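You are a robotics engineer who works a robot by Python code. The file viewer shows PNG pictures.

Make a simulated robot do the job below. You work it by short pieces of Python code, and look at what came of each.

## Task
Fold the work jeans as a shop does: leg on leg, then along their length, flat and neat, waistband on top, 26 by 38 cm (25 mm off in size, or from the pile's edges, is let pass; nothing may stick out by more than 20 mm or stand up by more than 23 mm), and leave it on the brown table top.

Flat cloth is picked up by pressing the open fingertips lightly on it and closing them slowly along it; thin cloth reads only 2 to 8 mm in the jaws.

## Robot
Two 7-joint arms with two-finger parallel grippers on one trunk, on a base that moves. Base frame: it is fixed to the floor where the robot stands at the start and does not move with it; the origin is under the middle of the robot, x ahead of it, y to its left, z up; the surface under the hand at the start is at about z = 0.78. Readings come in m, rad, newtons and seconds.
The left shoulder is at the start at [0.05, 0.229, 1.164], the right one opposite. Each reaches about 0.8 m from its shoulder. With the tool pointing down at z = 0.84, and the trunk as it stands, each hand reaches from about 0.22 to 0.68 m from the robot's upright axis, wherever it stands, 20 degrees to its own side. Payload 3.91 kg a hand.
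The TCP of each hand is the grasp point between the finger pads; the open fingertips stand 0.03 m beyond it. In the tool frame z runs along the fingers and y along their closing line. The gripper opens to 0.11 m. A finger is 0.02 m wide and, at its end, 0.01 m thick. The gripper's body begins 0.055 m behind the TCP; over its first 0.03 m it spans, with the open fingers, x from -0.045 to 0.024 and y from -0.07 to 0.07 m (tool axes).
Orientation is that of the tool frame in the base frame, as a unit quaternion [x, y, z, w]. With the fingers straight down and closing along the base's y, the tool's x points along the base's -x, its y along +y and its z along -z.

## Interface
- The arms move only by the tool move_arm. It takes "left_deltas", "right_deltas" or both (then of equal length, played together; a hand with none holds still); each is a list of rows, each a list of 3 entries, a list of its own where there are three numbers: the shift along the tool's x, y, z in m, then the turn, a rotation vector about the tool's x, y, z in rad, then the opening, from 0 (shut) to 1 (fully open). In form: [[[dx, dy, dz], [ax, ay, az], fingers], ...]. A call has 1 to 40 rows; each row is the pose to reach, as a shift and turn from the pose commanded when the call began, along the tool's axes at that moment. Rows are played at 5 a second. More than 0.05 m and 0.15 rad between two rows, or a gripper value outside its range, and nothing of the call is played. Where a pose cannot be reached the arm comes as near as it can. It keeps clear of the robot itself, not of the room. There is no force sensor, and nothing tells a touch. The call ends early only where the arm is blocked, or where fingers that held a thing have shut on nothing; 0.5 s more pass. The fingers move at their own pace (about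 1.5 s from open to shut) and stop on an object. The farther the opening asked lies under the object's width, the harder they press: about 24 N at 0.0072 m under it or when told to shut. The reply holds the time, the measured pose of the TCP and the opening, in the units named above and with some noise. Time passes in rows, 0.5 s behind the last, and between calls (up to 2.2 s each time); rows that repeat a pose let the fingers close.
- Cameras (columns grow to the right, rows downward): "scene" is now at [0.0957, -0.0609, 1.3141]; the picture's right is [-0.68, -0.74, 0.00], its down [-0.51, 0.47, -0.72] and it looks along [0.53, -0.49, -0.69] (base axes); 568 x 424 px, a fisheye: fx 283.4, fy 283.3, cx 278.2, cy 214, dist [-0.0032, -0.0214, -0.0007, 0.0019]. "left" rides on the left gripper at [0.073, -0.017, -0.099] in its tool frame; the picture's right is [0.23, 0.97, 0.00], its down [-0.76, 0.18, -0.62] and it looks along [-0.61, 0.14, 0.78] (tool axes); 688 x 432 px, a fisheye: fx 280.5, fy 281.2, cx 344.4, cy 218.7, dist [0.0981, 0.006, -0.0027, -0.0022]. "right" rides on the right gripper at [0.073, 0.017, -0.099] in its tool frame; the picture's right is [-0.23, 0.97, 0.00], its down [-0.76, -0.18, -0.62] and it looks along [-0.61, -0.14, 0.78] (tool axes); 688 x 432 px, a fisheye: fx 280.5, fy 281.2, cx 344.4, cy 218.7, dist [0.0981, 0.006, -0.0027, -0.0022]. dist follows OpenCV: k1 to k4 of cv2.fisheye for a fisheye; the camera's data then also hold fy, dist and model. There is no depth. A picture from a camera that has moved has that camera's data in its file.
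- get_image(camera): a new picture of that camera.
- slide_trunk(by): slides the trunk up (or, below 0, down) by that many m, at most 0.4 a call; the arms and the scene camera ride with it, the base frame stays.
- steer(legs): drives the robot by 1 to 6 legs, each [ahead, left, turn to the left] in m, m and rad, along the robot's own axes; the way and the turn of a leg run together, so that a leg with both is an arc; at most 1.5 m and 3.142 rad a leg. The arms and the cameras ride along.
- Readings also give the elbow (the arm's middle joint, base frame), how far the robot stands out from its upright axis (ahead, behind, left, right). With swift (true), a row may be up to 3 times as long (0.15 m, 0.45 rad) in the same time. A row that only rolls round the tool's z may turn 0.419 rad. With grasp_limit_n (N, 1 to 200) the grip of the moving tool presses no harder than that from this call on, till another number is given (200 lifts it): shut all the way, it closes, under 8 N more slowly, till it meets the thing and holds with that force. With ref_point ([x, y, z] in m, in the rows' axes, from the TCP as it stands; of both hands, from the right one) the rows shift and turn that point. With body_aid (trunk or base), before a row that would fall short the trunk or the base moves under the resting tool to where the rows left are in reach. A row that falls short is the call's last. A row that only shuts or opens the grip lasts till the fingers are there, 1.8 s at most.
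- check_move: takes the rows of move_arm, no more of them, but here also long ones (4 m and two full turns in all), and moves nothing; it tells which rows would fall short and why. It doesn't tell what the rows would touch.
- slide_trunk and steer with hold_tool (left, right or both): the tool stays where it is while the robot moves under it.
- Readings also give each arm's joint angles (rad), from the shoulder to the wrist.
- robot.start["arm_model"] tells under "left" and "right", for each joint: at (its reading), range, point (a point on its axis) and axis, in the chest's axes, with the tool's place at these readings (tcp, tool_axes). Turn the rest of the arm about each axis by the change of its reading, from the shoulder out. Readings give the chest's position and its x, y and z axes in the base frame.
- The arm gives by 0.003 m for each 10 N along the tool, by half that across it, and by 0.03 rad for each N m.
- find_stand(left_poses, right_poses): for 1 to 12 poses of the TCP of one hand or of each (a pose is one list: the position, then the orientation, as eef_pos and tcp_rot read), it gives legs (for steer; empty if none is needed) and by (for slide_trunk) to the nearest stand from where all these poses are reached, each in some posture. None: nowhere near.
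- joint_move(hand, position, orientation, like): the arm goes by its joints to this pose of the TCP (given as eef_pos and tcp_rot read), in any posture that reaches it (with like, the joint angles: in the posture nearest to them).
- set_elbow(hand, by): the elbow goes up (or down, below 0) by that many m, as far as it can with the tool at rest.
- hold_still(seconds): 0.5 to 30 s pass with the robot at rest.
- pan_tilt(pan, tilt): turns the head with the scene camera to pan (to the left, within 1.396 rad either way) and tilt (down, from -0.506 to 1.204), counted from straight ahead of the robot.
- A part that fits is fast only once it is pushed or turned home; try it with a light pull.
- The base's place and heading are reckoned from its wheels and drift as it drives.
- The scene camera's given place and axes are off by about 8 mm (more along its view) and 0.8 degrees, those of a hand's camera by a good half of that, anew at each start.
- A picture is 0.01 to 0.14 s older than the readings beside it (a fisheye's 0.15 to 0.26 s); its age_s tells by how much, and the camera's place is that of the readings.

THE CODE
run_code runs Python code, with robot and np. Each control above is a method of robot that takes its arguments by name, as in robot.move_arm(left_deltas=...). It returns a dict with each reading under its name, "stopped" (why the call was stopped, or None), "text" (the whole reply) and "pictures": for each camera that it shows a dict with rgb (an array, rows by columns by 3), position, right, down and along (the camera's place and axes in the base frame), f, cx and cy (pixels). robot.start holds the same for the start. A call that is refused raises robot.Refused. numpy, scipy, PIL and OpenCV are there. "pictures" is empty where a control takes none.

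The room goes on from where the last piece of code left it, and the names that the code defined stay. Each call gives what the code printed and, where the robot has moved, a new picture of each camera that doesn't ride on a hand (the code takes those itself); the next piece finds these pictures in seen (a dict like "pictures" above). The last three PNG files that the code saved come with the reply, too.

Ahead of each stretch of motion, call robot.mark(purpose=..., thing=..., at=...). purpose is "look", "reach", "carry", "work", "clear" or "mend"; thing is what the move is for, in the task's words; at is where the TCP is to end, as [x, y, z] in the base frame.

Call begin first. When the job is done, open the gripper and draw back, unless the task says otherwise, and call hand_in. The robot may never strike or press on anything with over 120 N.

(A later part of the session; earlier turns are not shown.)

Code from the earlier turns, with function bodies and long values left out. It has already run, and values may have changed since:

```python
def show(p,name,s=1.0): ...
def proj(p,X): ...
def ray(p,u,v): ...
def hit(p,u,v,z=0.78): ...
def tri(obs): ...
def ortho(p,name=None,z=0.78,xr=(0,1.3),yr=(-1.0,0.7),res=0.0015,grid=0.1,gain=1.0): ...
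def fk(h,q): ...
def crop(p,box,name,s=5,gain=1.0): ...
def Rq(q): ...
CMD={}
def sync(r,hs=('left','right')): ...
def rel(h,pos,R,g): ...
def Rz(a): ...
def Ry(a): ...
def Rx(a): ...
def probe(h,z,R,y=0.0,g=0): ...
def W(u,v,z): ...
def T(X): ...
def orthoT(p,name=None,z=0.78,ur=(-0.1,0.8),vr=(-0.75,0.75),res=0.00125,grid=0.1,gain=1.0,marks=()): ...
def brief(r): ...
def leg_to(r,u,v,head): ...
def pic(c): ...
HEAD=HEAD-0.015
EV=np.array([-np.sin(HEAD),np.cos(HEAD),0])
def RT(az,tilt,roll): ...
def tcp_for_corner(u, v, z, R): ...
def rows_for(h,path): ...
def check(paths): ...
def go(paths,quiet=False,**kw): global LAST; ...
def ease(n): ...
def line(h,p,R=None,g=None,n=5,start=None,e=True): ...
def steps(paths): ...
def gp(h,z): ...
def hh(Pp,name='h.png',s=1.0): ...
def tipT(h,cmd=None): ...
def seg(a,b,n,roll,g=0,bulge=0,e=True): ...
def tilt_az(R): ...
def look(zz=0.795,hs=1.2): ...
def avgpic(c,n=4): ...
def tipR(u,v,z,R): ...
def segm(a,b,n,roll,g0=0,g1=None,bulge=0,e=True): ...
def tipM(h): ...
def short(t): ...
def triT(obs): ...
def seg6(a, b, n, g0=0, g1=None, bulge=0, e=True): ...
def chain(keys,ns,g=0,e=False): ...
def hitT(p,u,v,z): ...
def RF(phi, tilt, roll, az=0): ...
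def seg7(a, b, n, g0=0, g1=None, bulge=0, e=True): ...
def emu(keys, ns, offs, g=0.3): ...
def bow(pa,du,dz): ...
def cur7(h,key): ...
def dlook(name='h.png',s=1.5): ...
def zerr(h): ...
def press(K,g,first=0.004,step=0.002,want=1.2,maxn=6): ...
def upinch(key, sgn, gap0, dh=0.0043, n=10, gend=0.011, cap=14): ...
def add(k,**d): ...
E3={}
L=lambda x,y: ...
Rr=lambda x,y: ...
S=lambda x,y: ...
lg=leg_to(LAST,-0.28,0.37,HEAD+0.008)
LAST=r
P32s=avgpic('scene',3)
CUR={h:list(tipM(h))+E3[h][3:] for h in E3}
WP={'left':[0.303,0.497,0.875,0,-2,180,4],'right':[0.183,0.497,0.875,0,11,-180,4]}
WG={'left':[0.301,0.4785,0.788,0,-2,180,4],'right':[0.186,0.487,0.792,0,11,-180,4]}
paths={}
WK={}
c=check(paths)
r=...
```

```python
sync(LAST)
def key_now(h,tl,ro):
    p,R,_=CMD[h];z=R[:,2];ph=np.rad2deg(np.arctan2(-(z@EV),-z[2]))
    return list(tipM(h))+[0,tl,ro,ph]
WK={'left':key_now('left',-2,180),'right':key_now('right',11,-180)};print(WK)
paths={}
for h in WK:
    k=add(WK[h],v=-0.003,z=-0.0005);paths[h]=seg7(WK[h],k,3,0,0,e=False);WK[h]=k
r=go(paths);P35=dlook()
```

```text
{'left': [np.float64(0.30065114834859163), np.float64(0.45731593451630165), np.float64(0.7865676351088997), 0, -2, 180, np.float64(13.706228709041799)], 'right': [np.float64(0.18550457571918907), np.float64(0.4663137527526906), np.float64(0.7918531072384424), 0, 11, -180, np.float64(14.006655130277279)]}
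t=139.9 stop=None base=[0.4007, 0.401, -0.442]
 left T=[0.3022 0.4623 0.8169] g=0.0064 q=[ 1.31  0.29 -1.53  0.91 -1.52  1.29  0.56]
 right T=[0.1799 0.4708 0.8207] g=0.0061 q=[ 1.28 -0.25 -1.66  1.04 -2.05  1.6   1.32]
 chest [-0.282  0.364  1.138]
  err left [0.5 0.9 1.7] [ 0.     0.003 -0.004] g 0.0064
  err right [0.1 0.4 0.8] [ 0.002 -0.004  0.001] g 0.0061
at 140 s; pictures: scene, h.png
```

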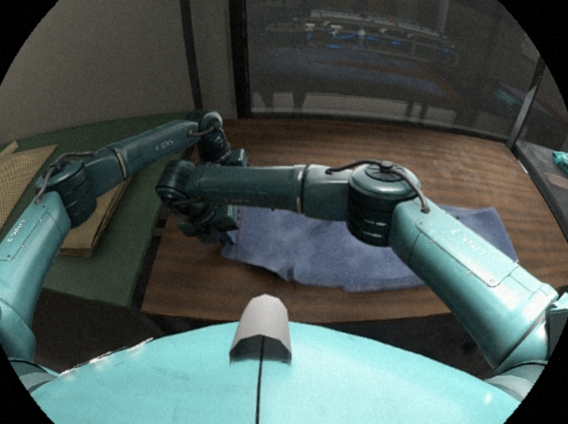

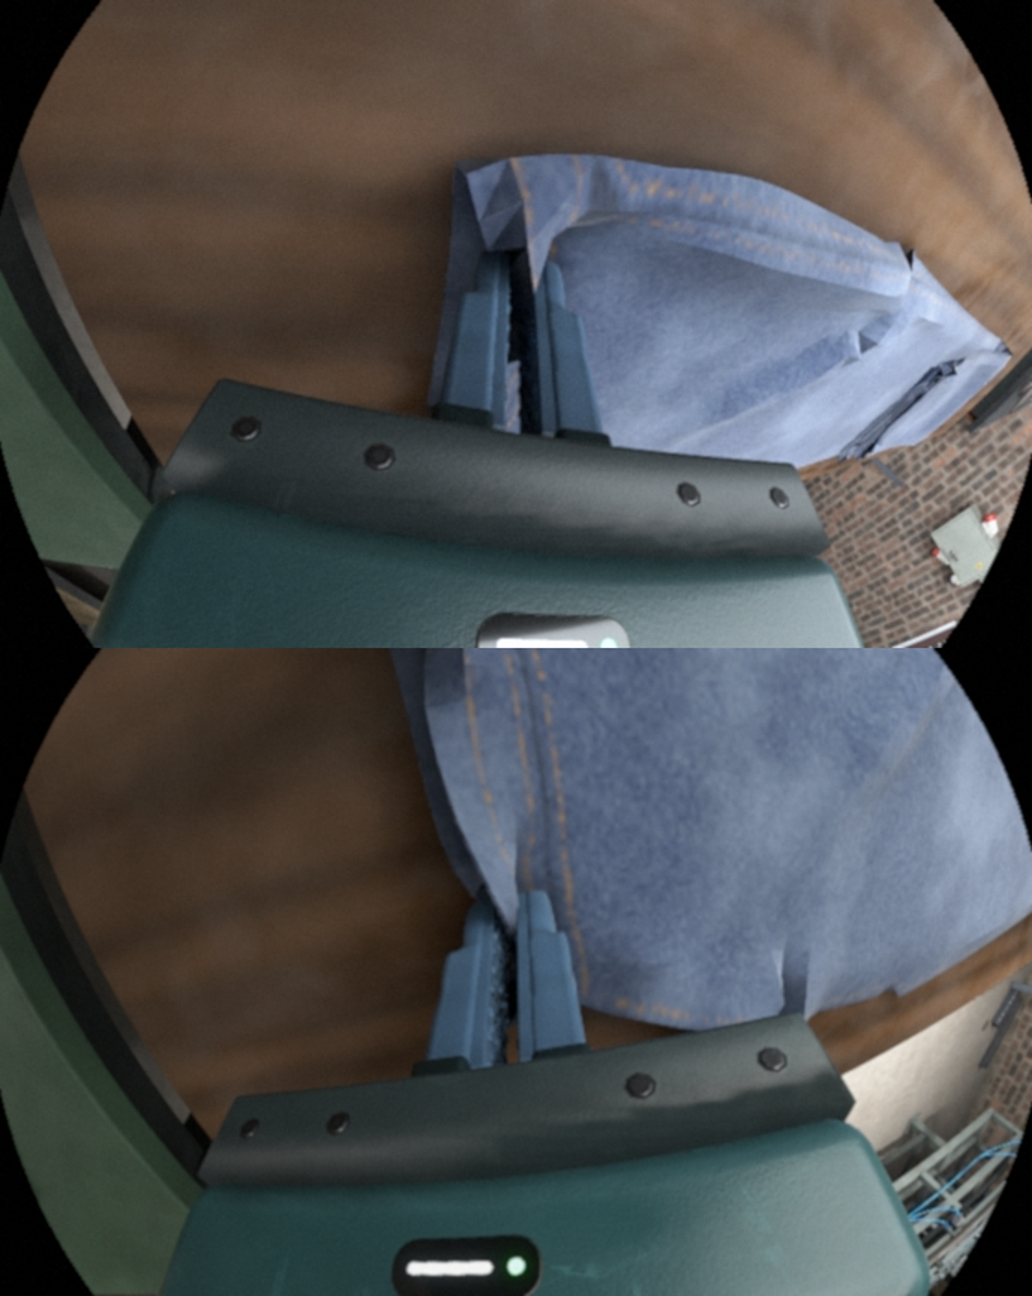

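```python
WL={h:[WK[h][0]-0.001,WK[h][1]-0.125,0.935,0,WK[h][4],WK[h][5],0] for h in WK}
paths={h:seg7(WK[h],WL[h],11,0,bulge=0.008) for h in WK}
steps(paths);c=check(paths);print(c)
if c.startswith('every'):
    robot.mark(purpose='work',thing='work jeans, waistband',at=paths['left'][-1][0].tolist())
    r=go(paths);P36=dlook();show(avgpic('scene',2),'s.png',2)
```

```text
left 11 0.023 0.027
right 11 0.0225 0.028
every row is in reach
t=142.6 stop=None base=[0.4007, 0.401, -0.442]
 left T=[0.3011 0.3291 0.9627] g=0.0045 q=[ 1.6  -0.22 -1.56  0.49 -1.54  1.62  0.7 ]
 right T=[0.1791 0.3381 0.9638] g=0.0053 q=[ 1.45  0.35 -1.39  1.74 -1.85  1.69  1.35]
 chest [-0.281  0.364  1.138]
  err left [ 0.4 -0.2 -2.3] [-0.     0.002 -0.002] g 0.0045
  err right [ 0.3 -0.3 -0.6] [ 0.001 -0.001  0.002] g 0.0053
at 143 s; pictures: scene, h.png, s.png
```

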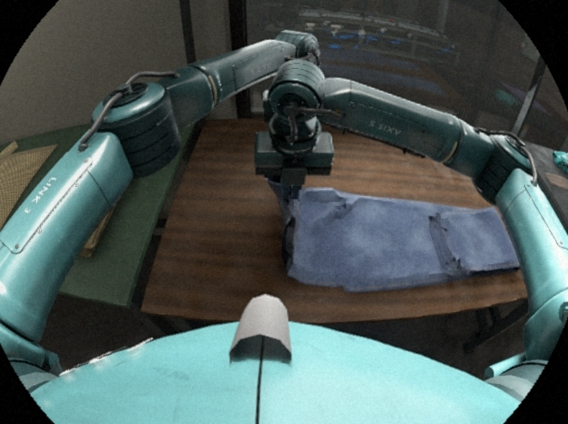

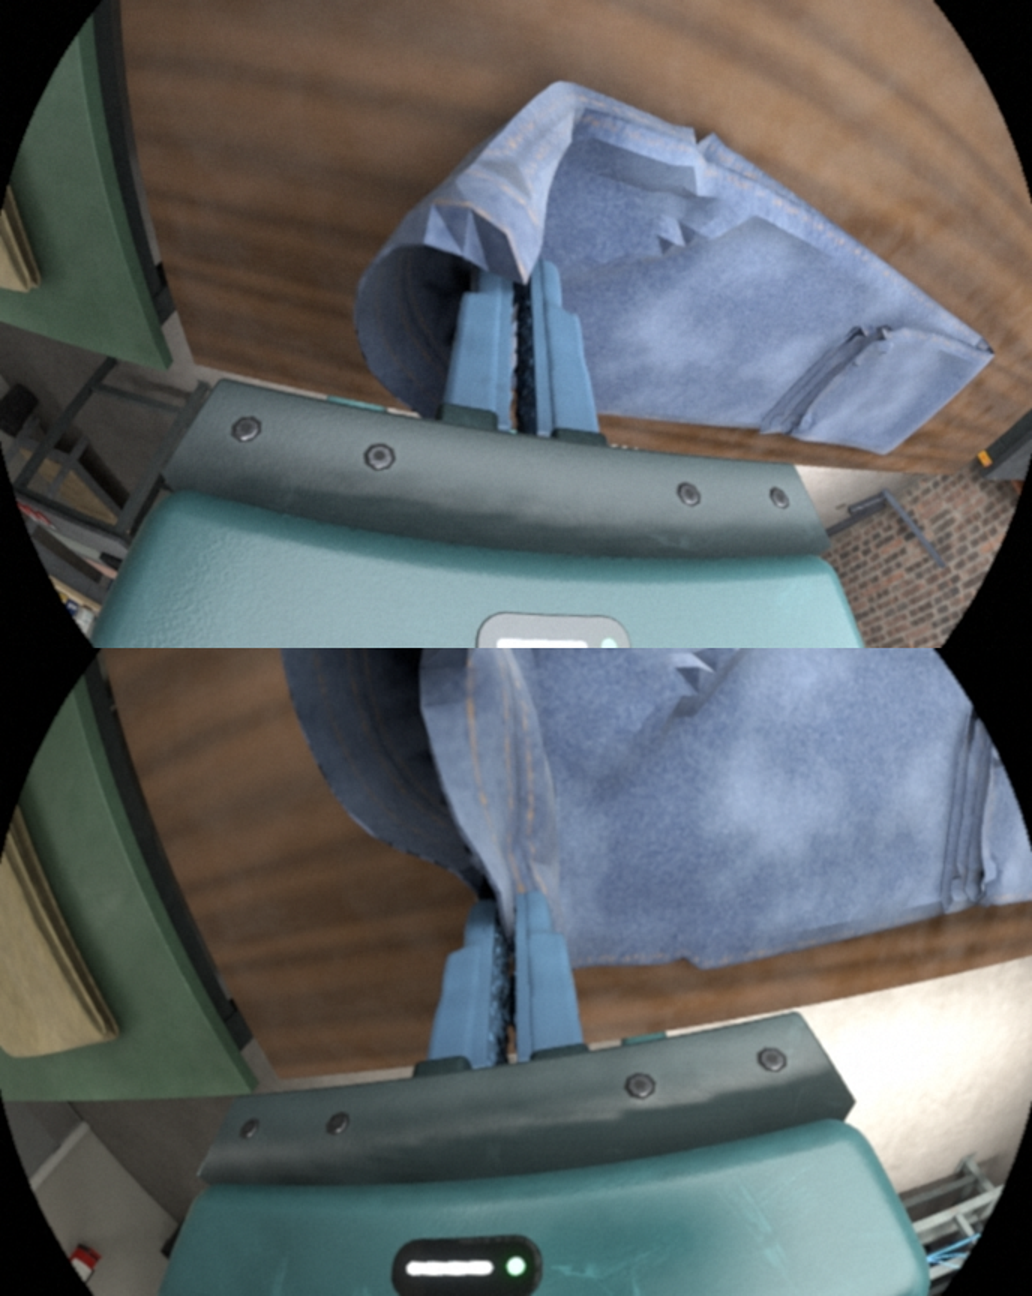

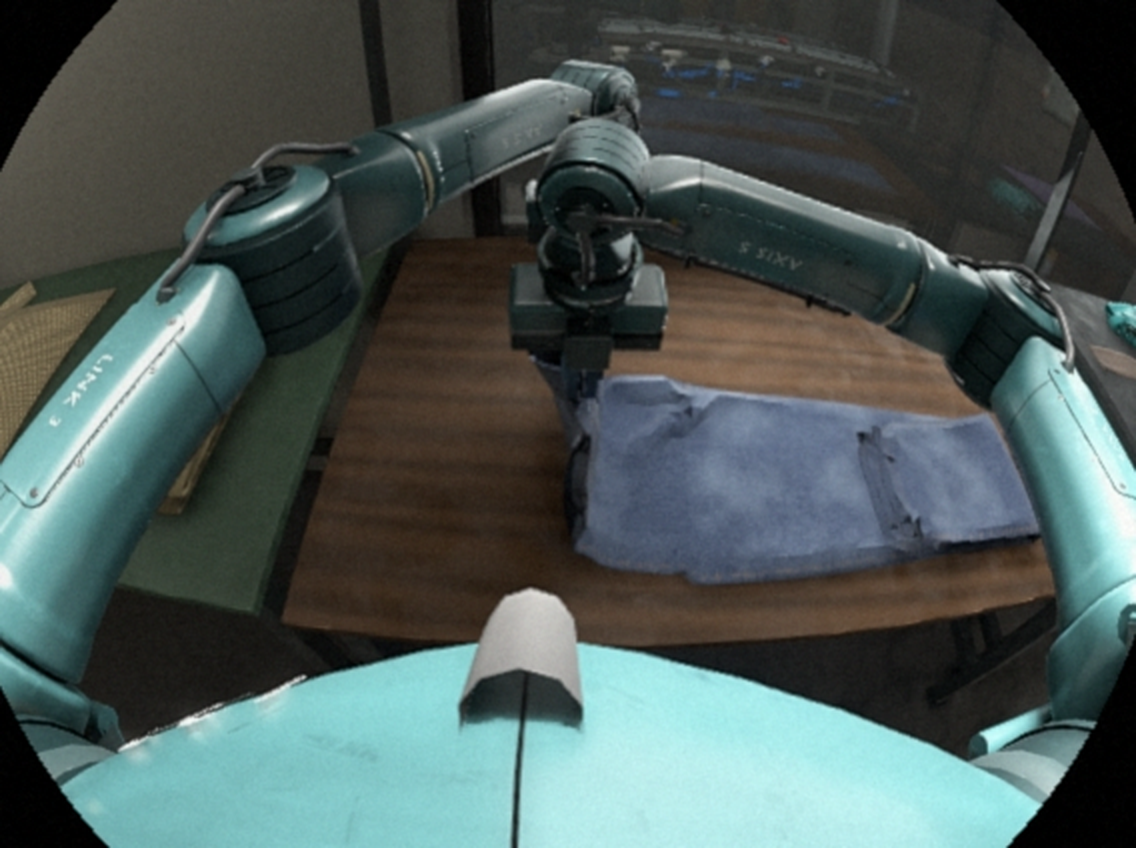

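```python
cb=T(LAST['chest position'])
robot.mark(purpose='work',thing='work jeans, waistband',at=W(0.295,-0.125,0.965).tolist())
lg=leg_to(LAST,cb[0]-0.006,cb[1]-0.45,HEAD+0.004);print(lg)
r=robot.steer(legs=[lg]);LAST=r;brief(r)
P37={c:avgpic(c,2) for c in ('scene','left','right')}
ok=r['stopped'] is None and min(r['left_gripper_width'],r['right_gripper_width'])>0.002
if ok:
    r=robot.steer(legs=[[0.045,-0.20,0]],hold_tool='both');LAST=r;brief(r);print(r['text'][-100:])
sync(r);CMD['left'][2]=CMD['right'][2]=0
P38=dlook();P38['scene']=avgpic('scene',2);show(P38['scene'],'s.png',2);show(P37['scene'],'s0.png',2)
```

```text
[-0.008215994640253015, -0.44965183225479977, -0.0016794408721947929]
t=147.3 stop=None base=[0.2021, 0.0029, -0.449]
 left T=[ 0.294  -0.1223  0.9633] g=0.0045 q=[ 1.6  -0.22 -1.56  0.49 -1.54  1.62  0.7 ]
 right T=[ 0.172  -0.1117  0.9635] g=0.0053 q=[ 1.44  0.35 -1.39  1.74 -1.86  1.69  1.35]
 chest [-0.288 -0.081  1.138]
t=152.3 stop=None base=[0.1572, -0.1906, -0.461]
 left T=[ 0.2928 -0.1177  0.9623] g=0.0045 q=[ 1.59  0.54 -1.55  1.37 -1.54  1.62  0.83]
 right T=[ 0.1709 -0.1071  0.9629] g=0.0053 q=[ 1.49 -0.28 -1.44  1.25 -1.89  1.68  1.5 ]
 chest [-0.245 -0.275  1.138]
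74, -0.4412, -0.0002], [0.4412, 0.8974, -0.0002], [0.0002, 0.0001, 1.0]]
head pan, tilt: [0.0, 0.85]
at 152 s; pictures: scene, h.png, s.png, s0.png
```

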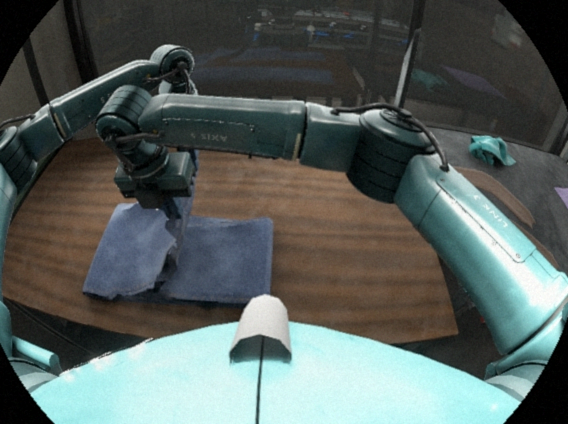

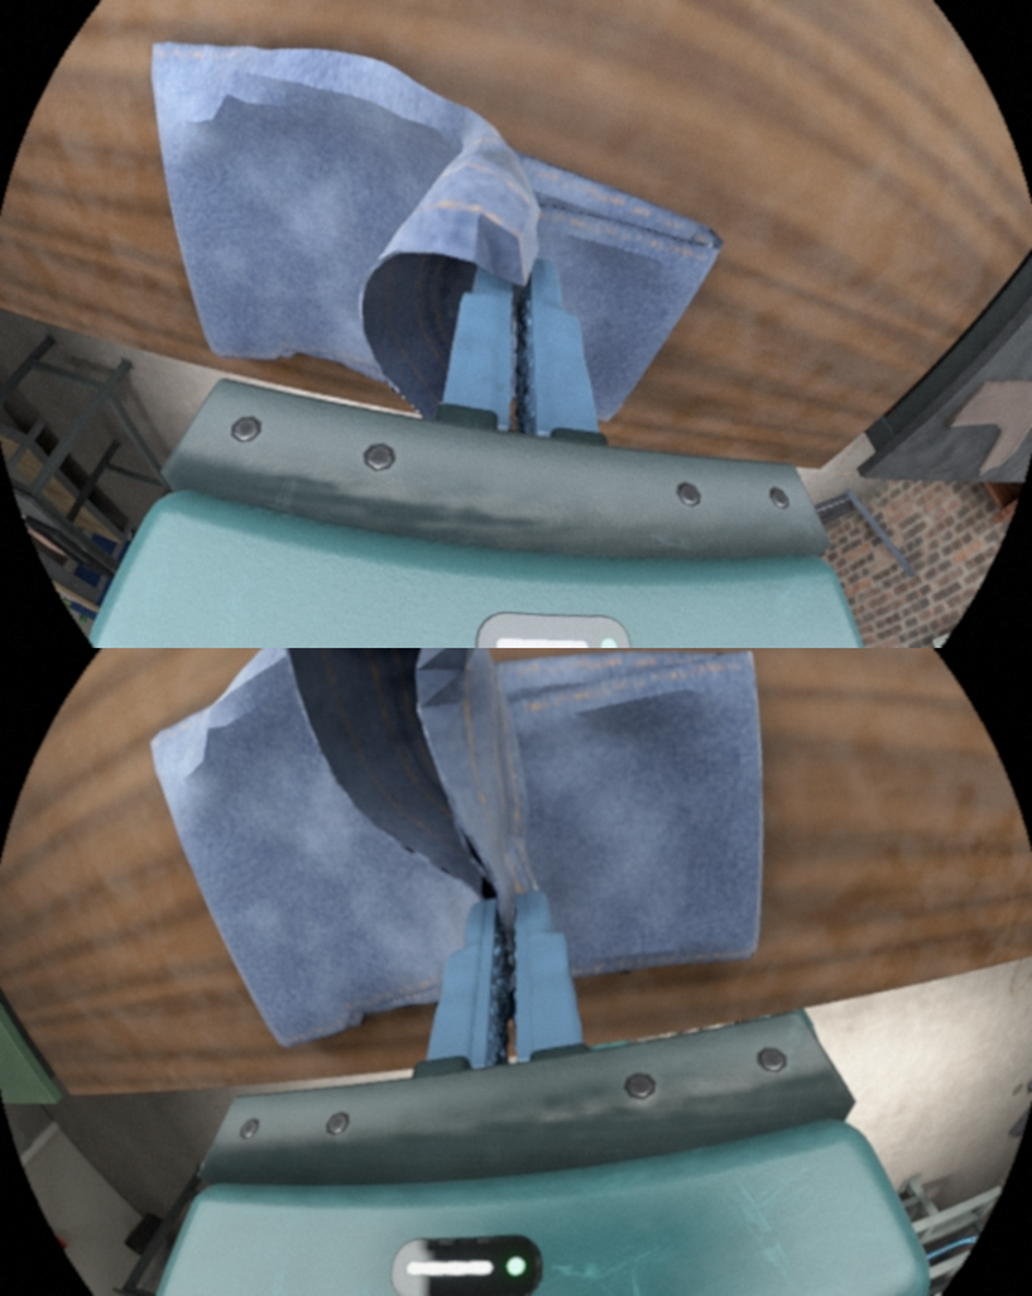

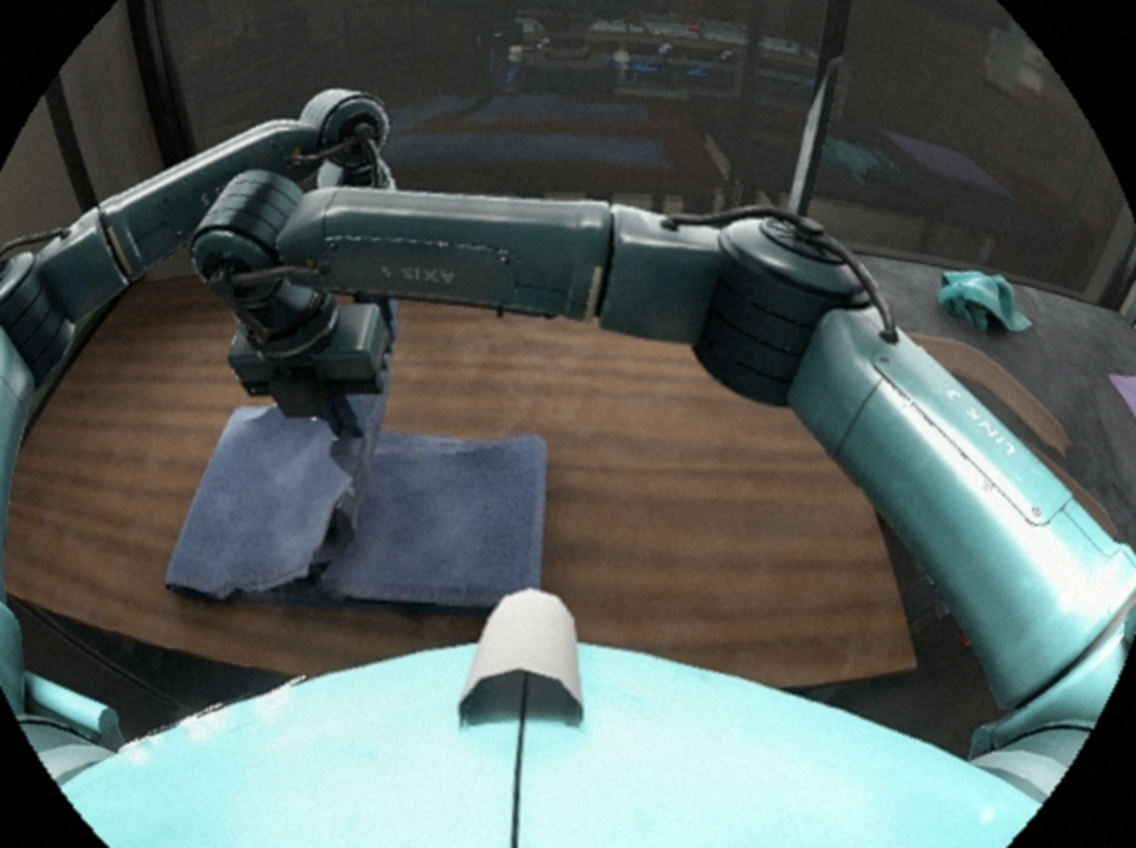

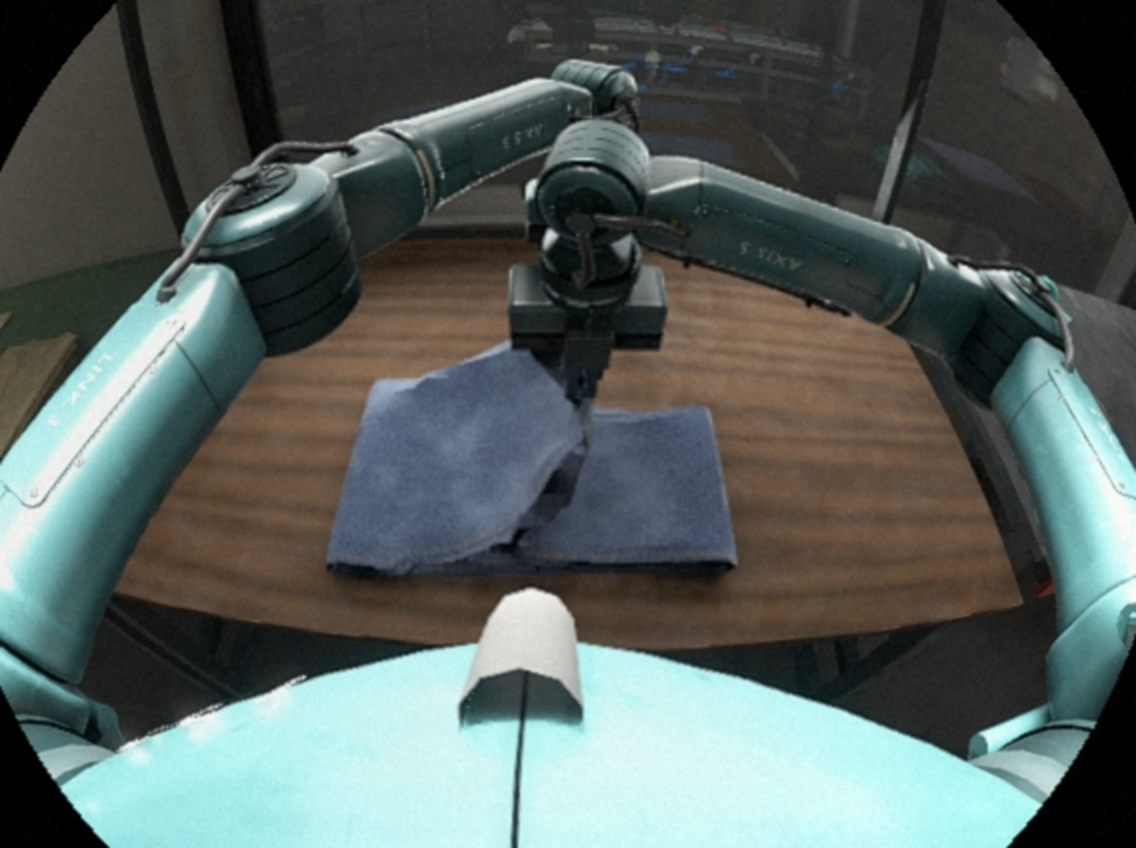

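```python
P38={c:avgpic(c,3) for c in ('scene','left','right')}
kw=dict(ur=(-0.03,0.40),vr=(-0.35,0.25),res=0.0006,grid=0.05)
orthoT(P38['scene'],'a.png',z=0.80,gain=1.7,**kw);orthoT(P38['left'],'b.png',z=0.80,gain=1.15,**kw);orthoT(P38['right'],'c.png',z=0.80,gain=1.15,**kw);
```

```text
at 152 s; pictures: a.png, b.png, c.png
```

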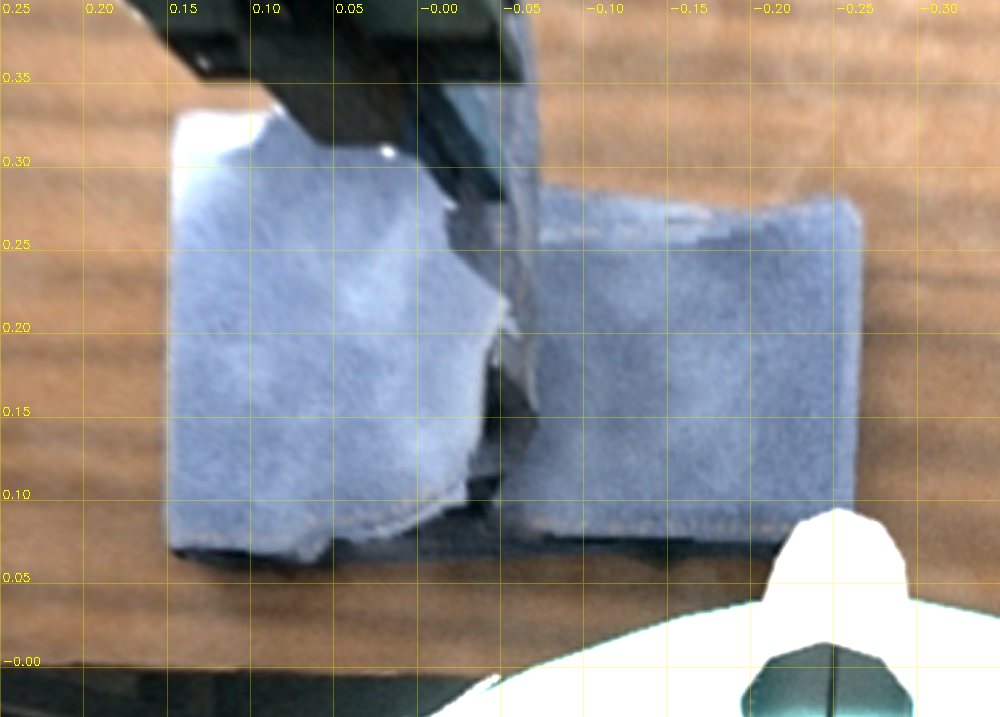

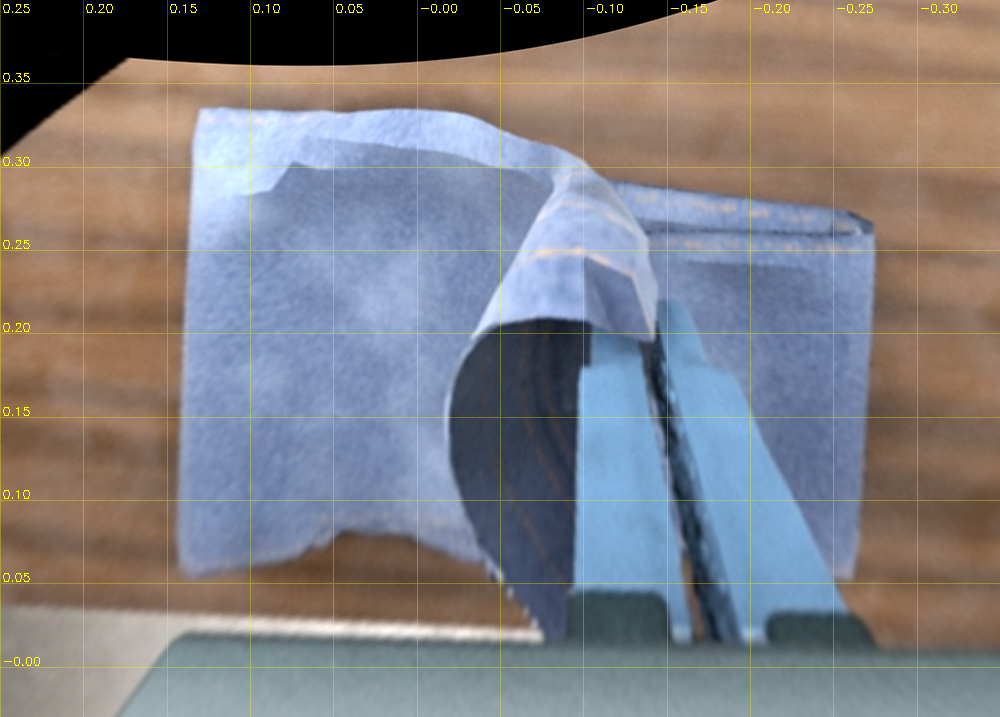

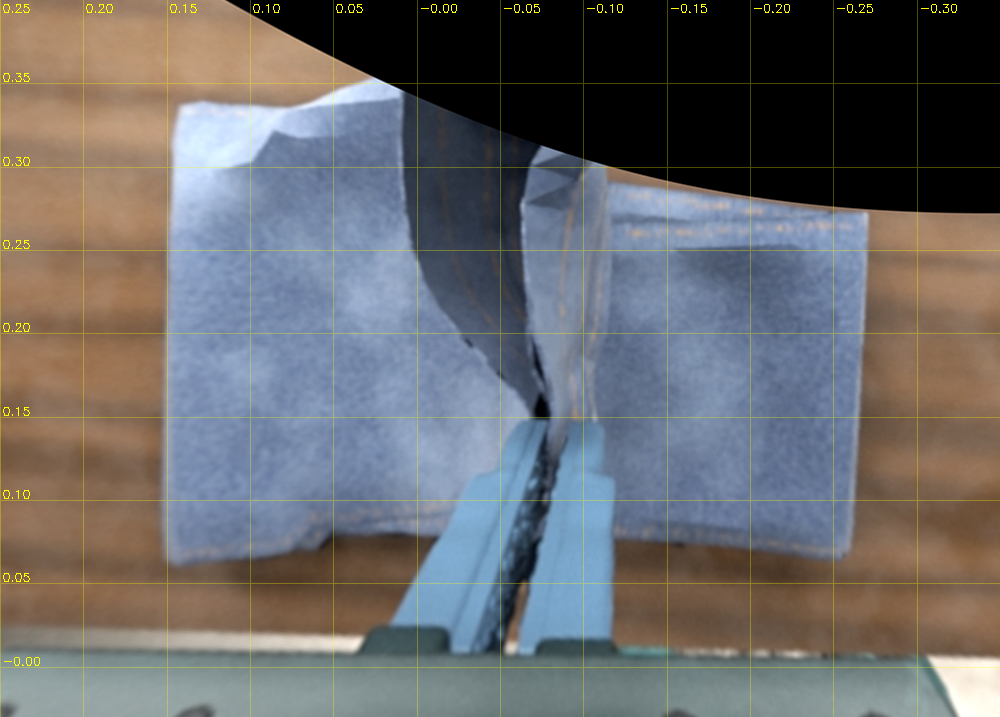

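```python
CUR={'left':key_now('left',-2,180),'right':key_now('right',11,-180)};print(CUR)
WE={'left':[0.287,-0.234,0.826,0,0,180,-35],'right':[0.171,-0.226,0.829,0,13,-180,-37]}
paths={h:seg7(CUR[h],WE[h],12,0,bulge=0.012) for h in WE}
steps(paths);c=check(paths);print(c)
if c.startswith('every'):
    robot.mark(purpose='work',thing='work jeans, waistband',at=paths['left'][-1][0].tolist())
    r=go(paths);P39=dlook();P39['scene']=avgpic('scene',3);show(P39['scene'],'s.png',2)
    orthoT(P39['scene'],'a.png',z=0.81,gain=1.7,**kw);
```

```text
{'left': [np.float64(0.2916947455167919), np.float64(-0.11757570422860006), np.float64(0.9323188410739413), 0, -2, 180, np.float64(-0.14309455631715023)], 'right': [np.float64(0.17657352783591398), np.float64(-0.10715018875003557), np.float64(0.933448435201217), 0, 11, -180, np.float64(0.15266681276522953)]}
left 12 0.0187 0.063
right 12 0.0188 0.067
every row is in reach
t=155.3 stop=None base=[0.1572, -0.1907, -0.461]
 left T=[ 0.2864 -0.2511  0.8499] g=0.0045 q=[ 1.43 -0.23 -1.89  0.69 -1.8   1.78  0.95]
 right T=[ 0.1638 -0.244   0.8523] g=0.0053 q=[ 1.01  0.52 -1.4   1.94 -2.18  0.96  1.47]
 chest [-0.245 -0.275  1.138]
  err left [-0.6  0.1 -0.7] [-0.003 -0.002  0.001] g 0.0045
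  err right [-0.5 -0.5 -0. ] [-0.     0.    -0.004] g 0.0053
at 155 s; pictures: scene, h.png, s.png, a.png
```

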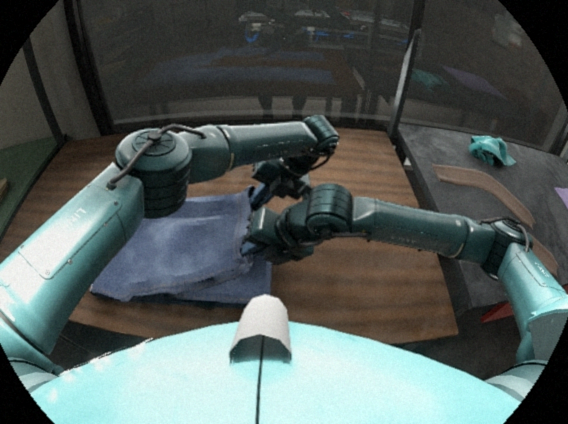

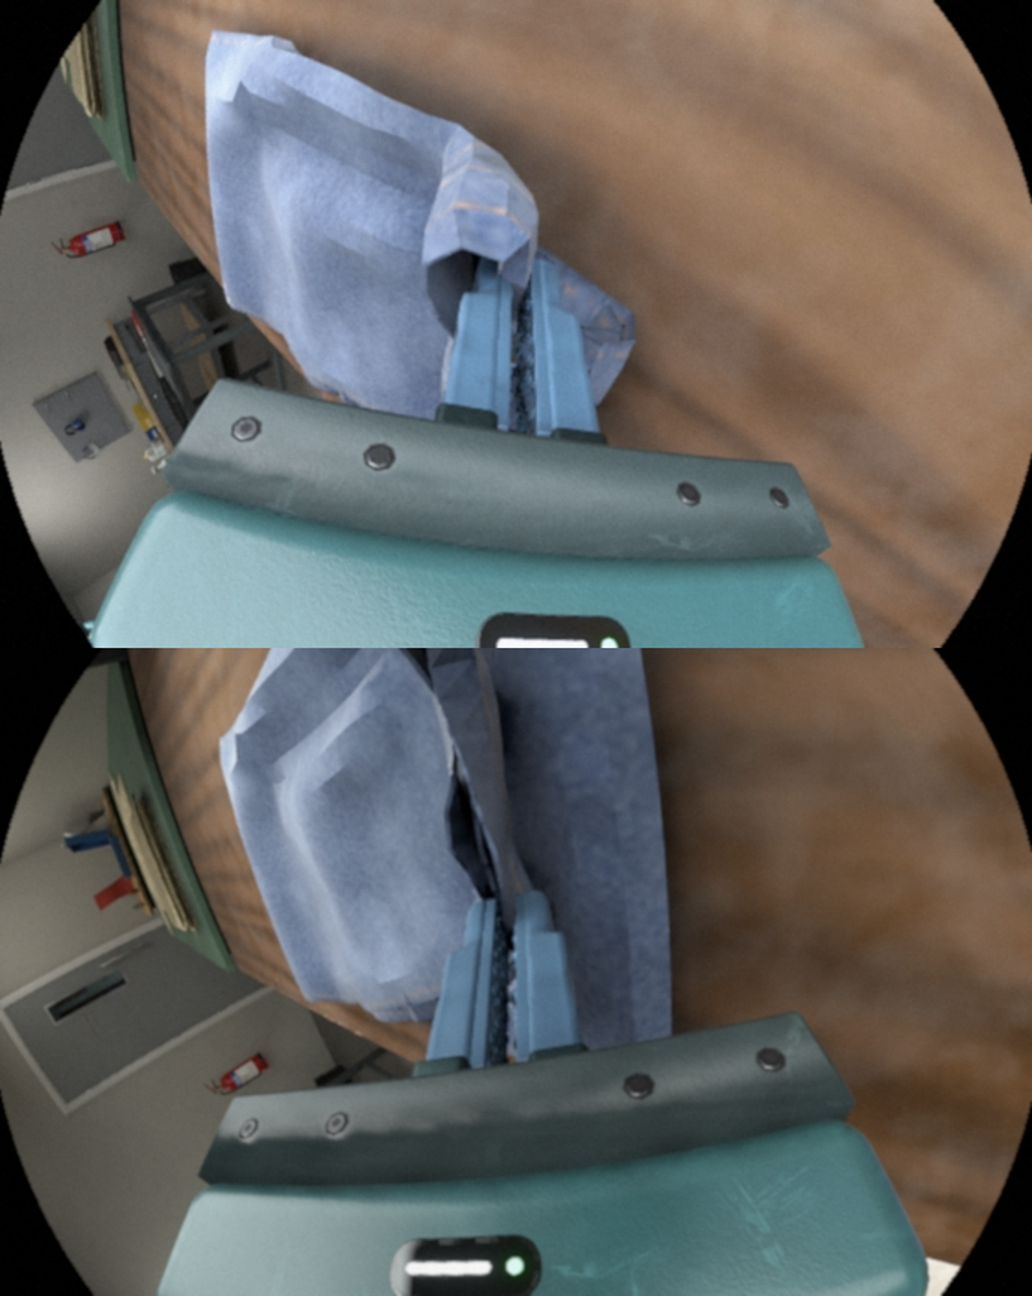

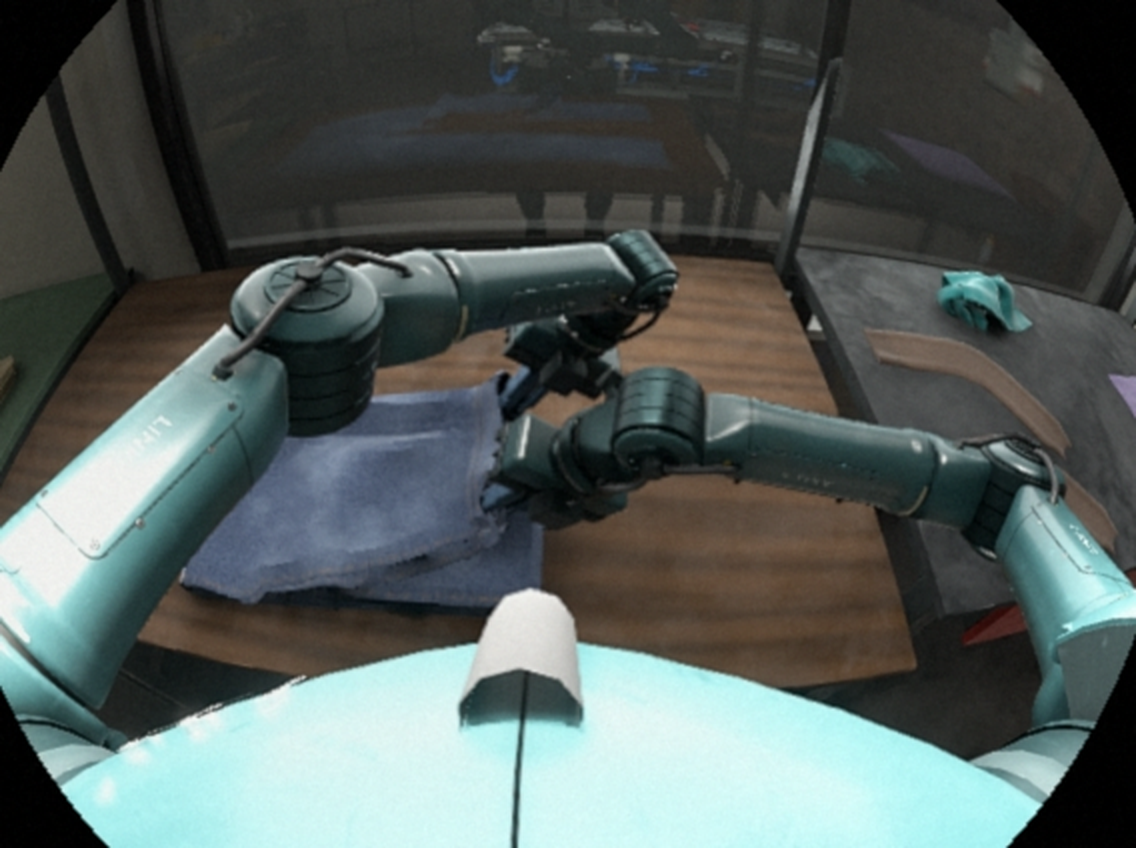

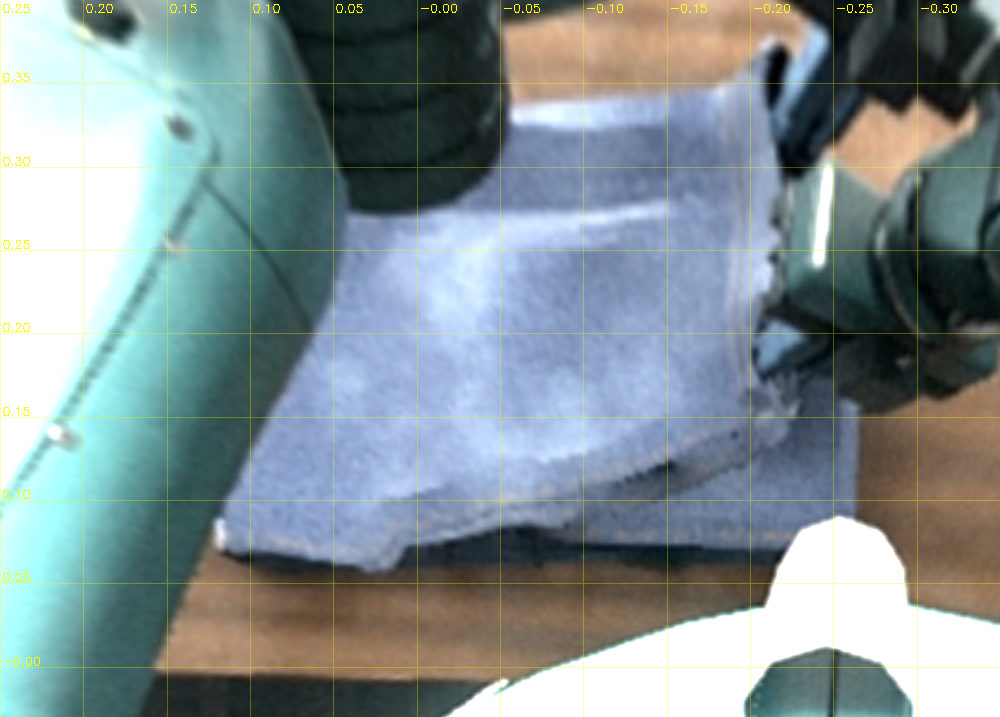

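```python
paths={};E4={'left':[0.30,-0.20,0.93,0,8,180,-5],'right':[0.14,-0.36,0.93,0,16,-180,-20]}
for h in WE:
    a=add(WE[h],v=-0.007,z=0.001);b=add(WE[h],v=-0.035,z=0.022,ph=5);c_=add(WE[h],v=-0.05,z=0.055,ph=14)
    paths[h]=seg7(WE[h],a,3,0.05,0.24,e=False)+seg7(a,b,4,0.24,0.27,e=False)+seg7(b,c_,3,0.27,e=False)+seg7(c_,E4[h],6,0.27,0.5)
steps(paths);c=check(paths);print(c)
if c.startswith('every'):
    robot.mark(purpose='clear',thing='work jeans, waistband',at=paths['left'][-1][0].tolist())
    r=go(paths);P40={c:avgpic(c,3) for c in ('scene','left','right')};hh(P40,s=1.5);show(P40['scene'],'s.png',2)
    orthoT(P40['left'],'b.png',z=0.815,gain=1.15,**kw);
```

```text
left 16 0.0215 0.064
right 16 0.0204 0.052
every row is in reach
t=158.9 stop=None base=[0.1572, -0.1907, -0.461]
 left T=[ 0.2951 -0.2027  0.96  ] g=0.0547 q=[ 1.61  0.34 -1.6   1.4  -1.7   1.57  1.06]
 right T=[ 0.1309 -0.3703  0.9581] g=0.0549 q=[ 1.28  0.83 -1.29  2.3  -1.9   1.37  1.48]
 chest [-0.245 -0.275  1.138]
  err left [-0.7 -0.1  0.4] [ 0.003 -0.002  0.   ] g 0.0547
  err right [-0.9 -0.5  1. ] [-0.     0.004 -0.005] g 0.0549
at 159 s; pictures: scene, h.png, s.png, b.png
```

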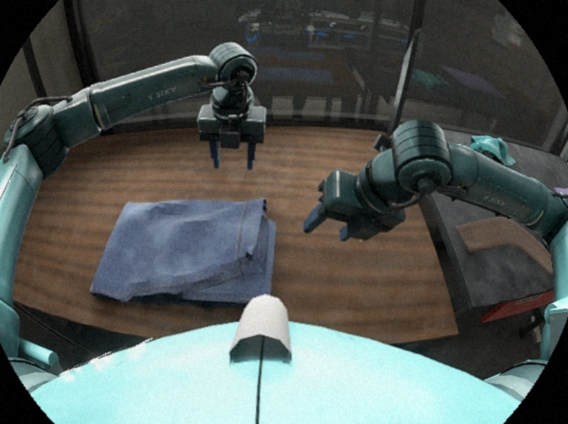

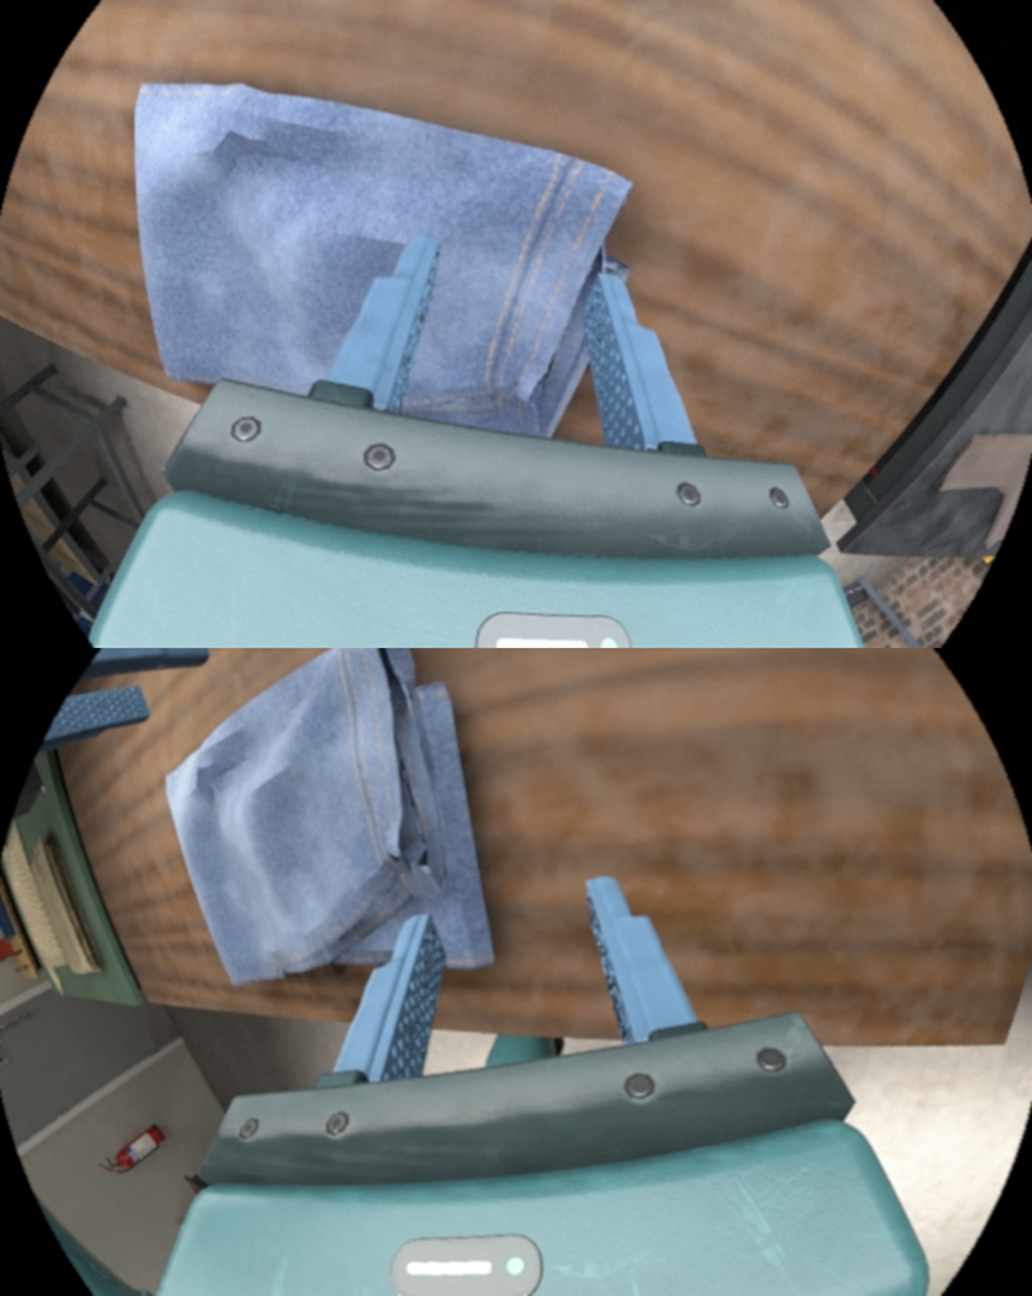

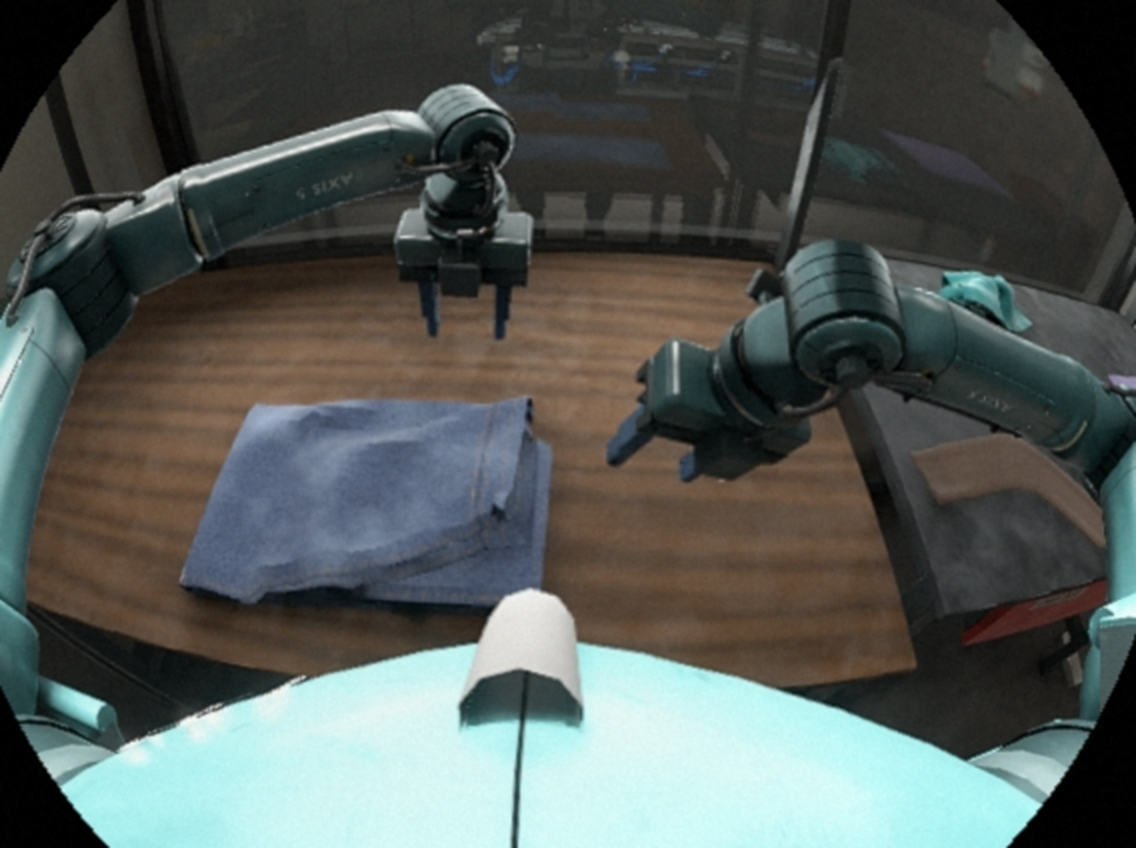

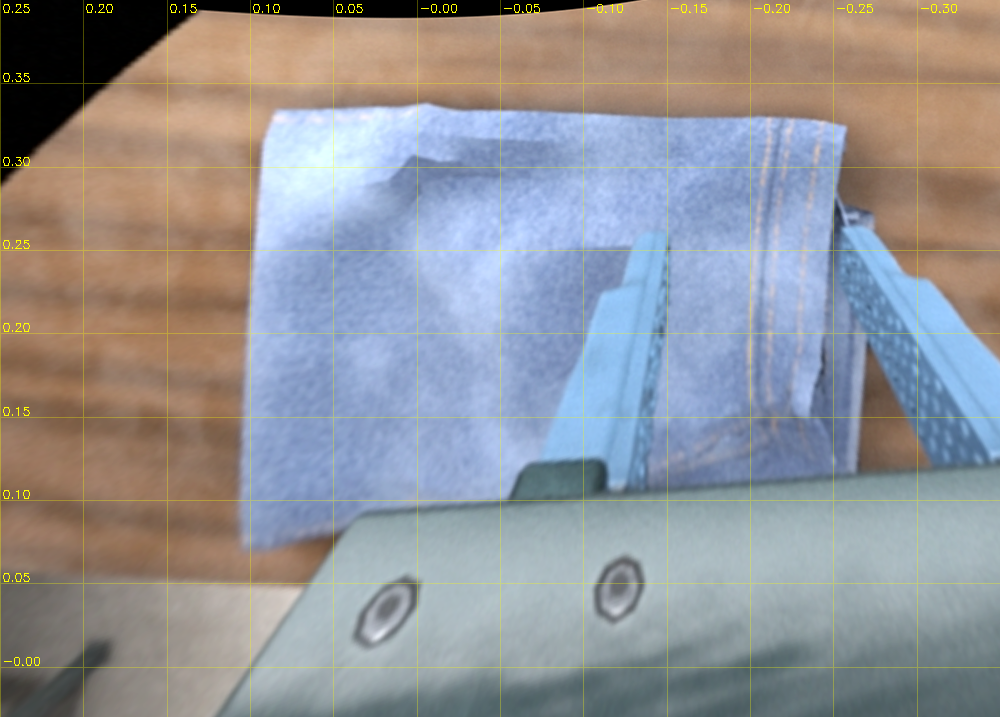

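```python
P40={c:avgpic(c,6) for c in ('scene','left','right')}
crop(P40['scene'],(80,185,290,315),'c1.png',6,1.7);crop(P40['right'],(100,0,345,240),'c2.png',5,1.1);crop(P40['left'],(80,40,440,300),'c3.png',4,1.0)
```

```text
at 159 s; pictures: c1.png, c2.png, c3.png
```

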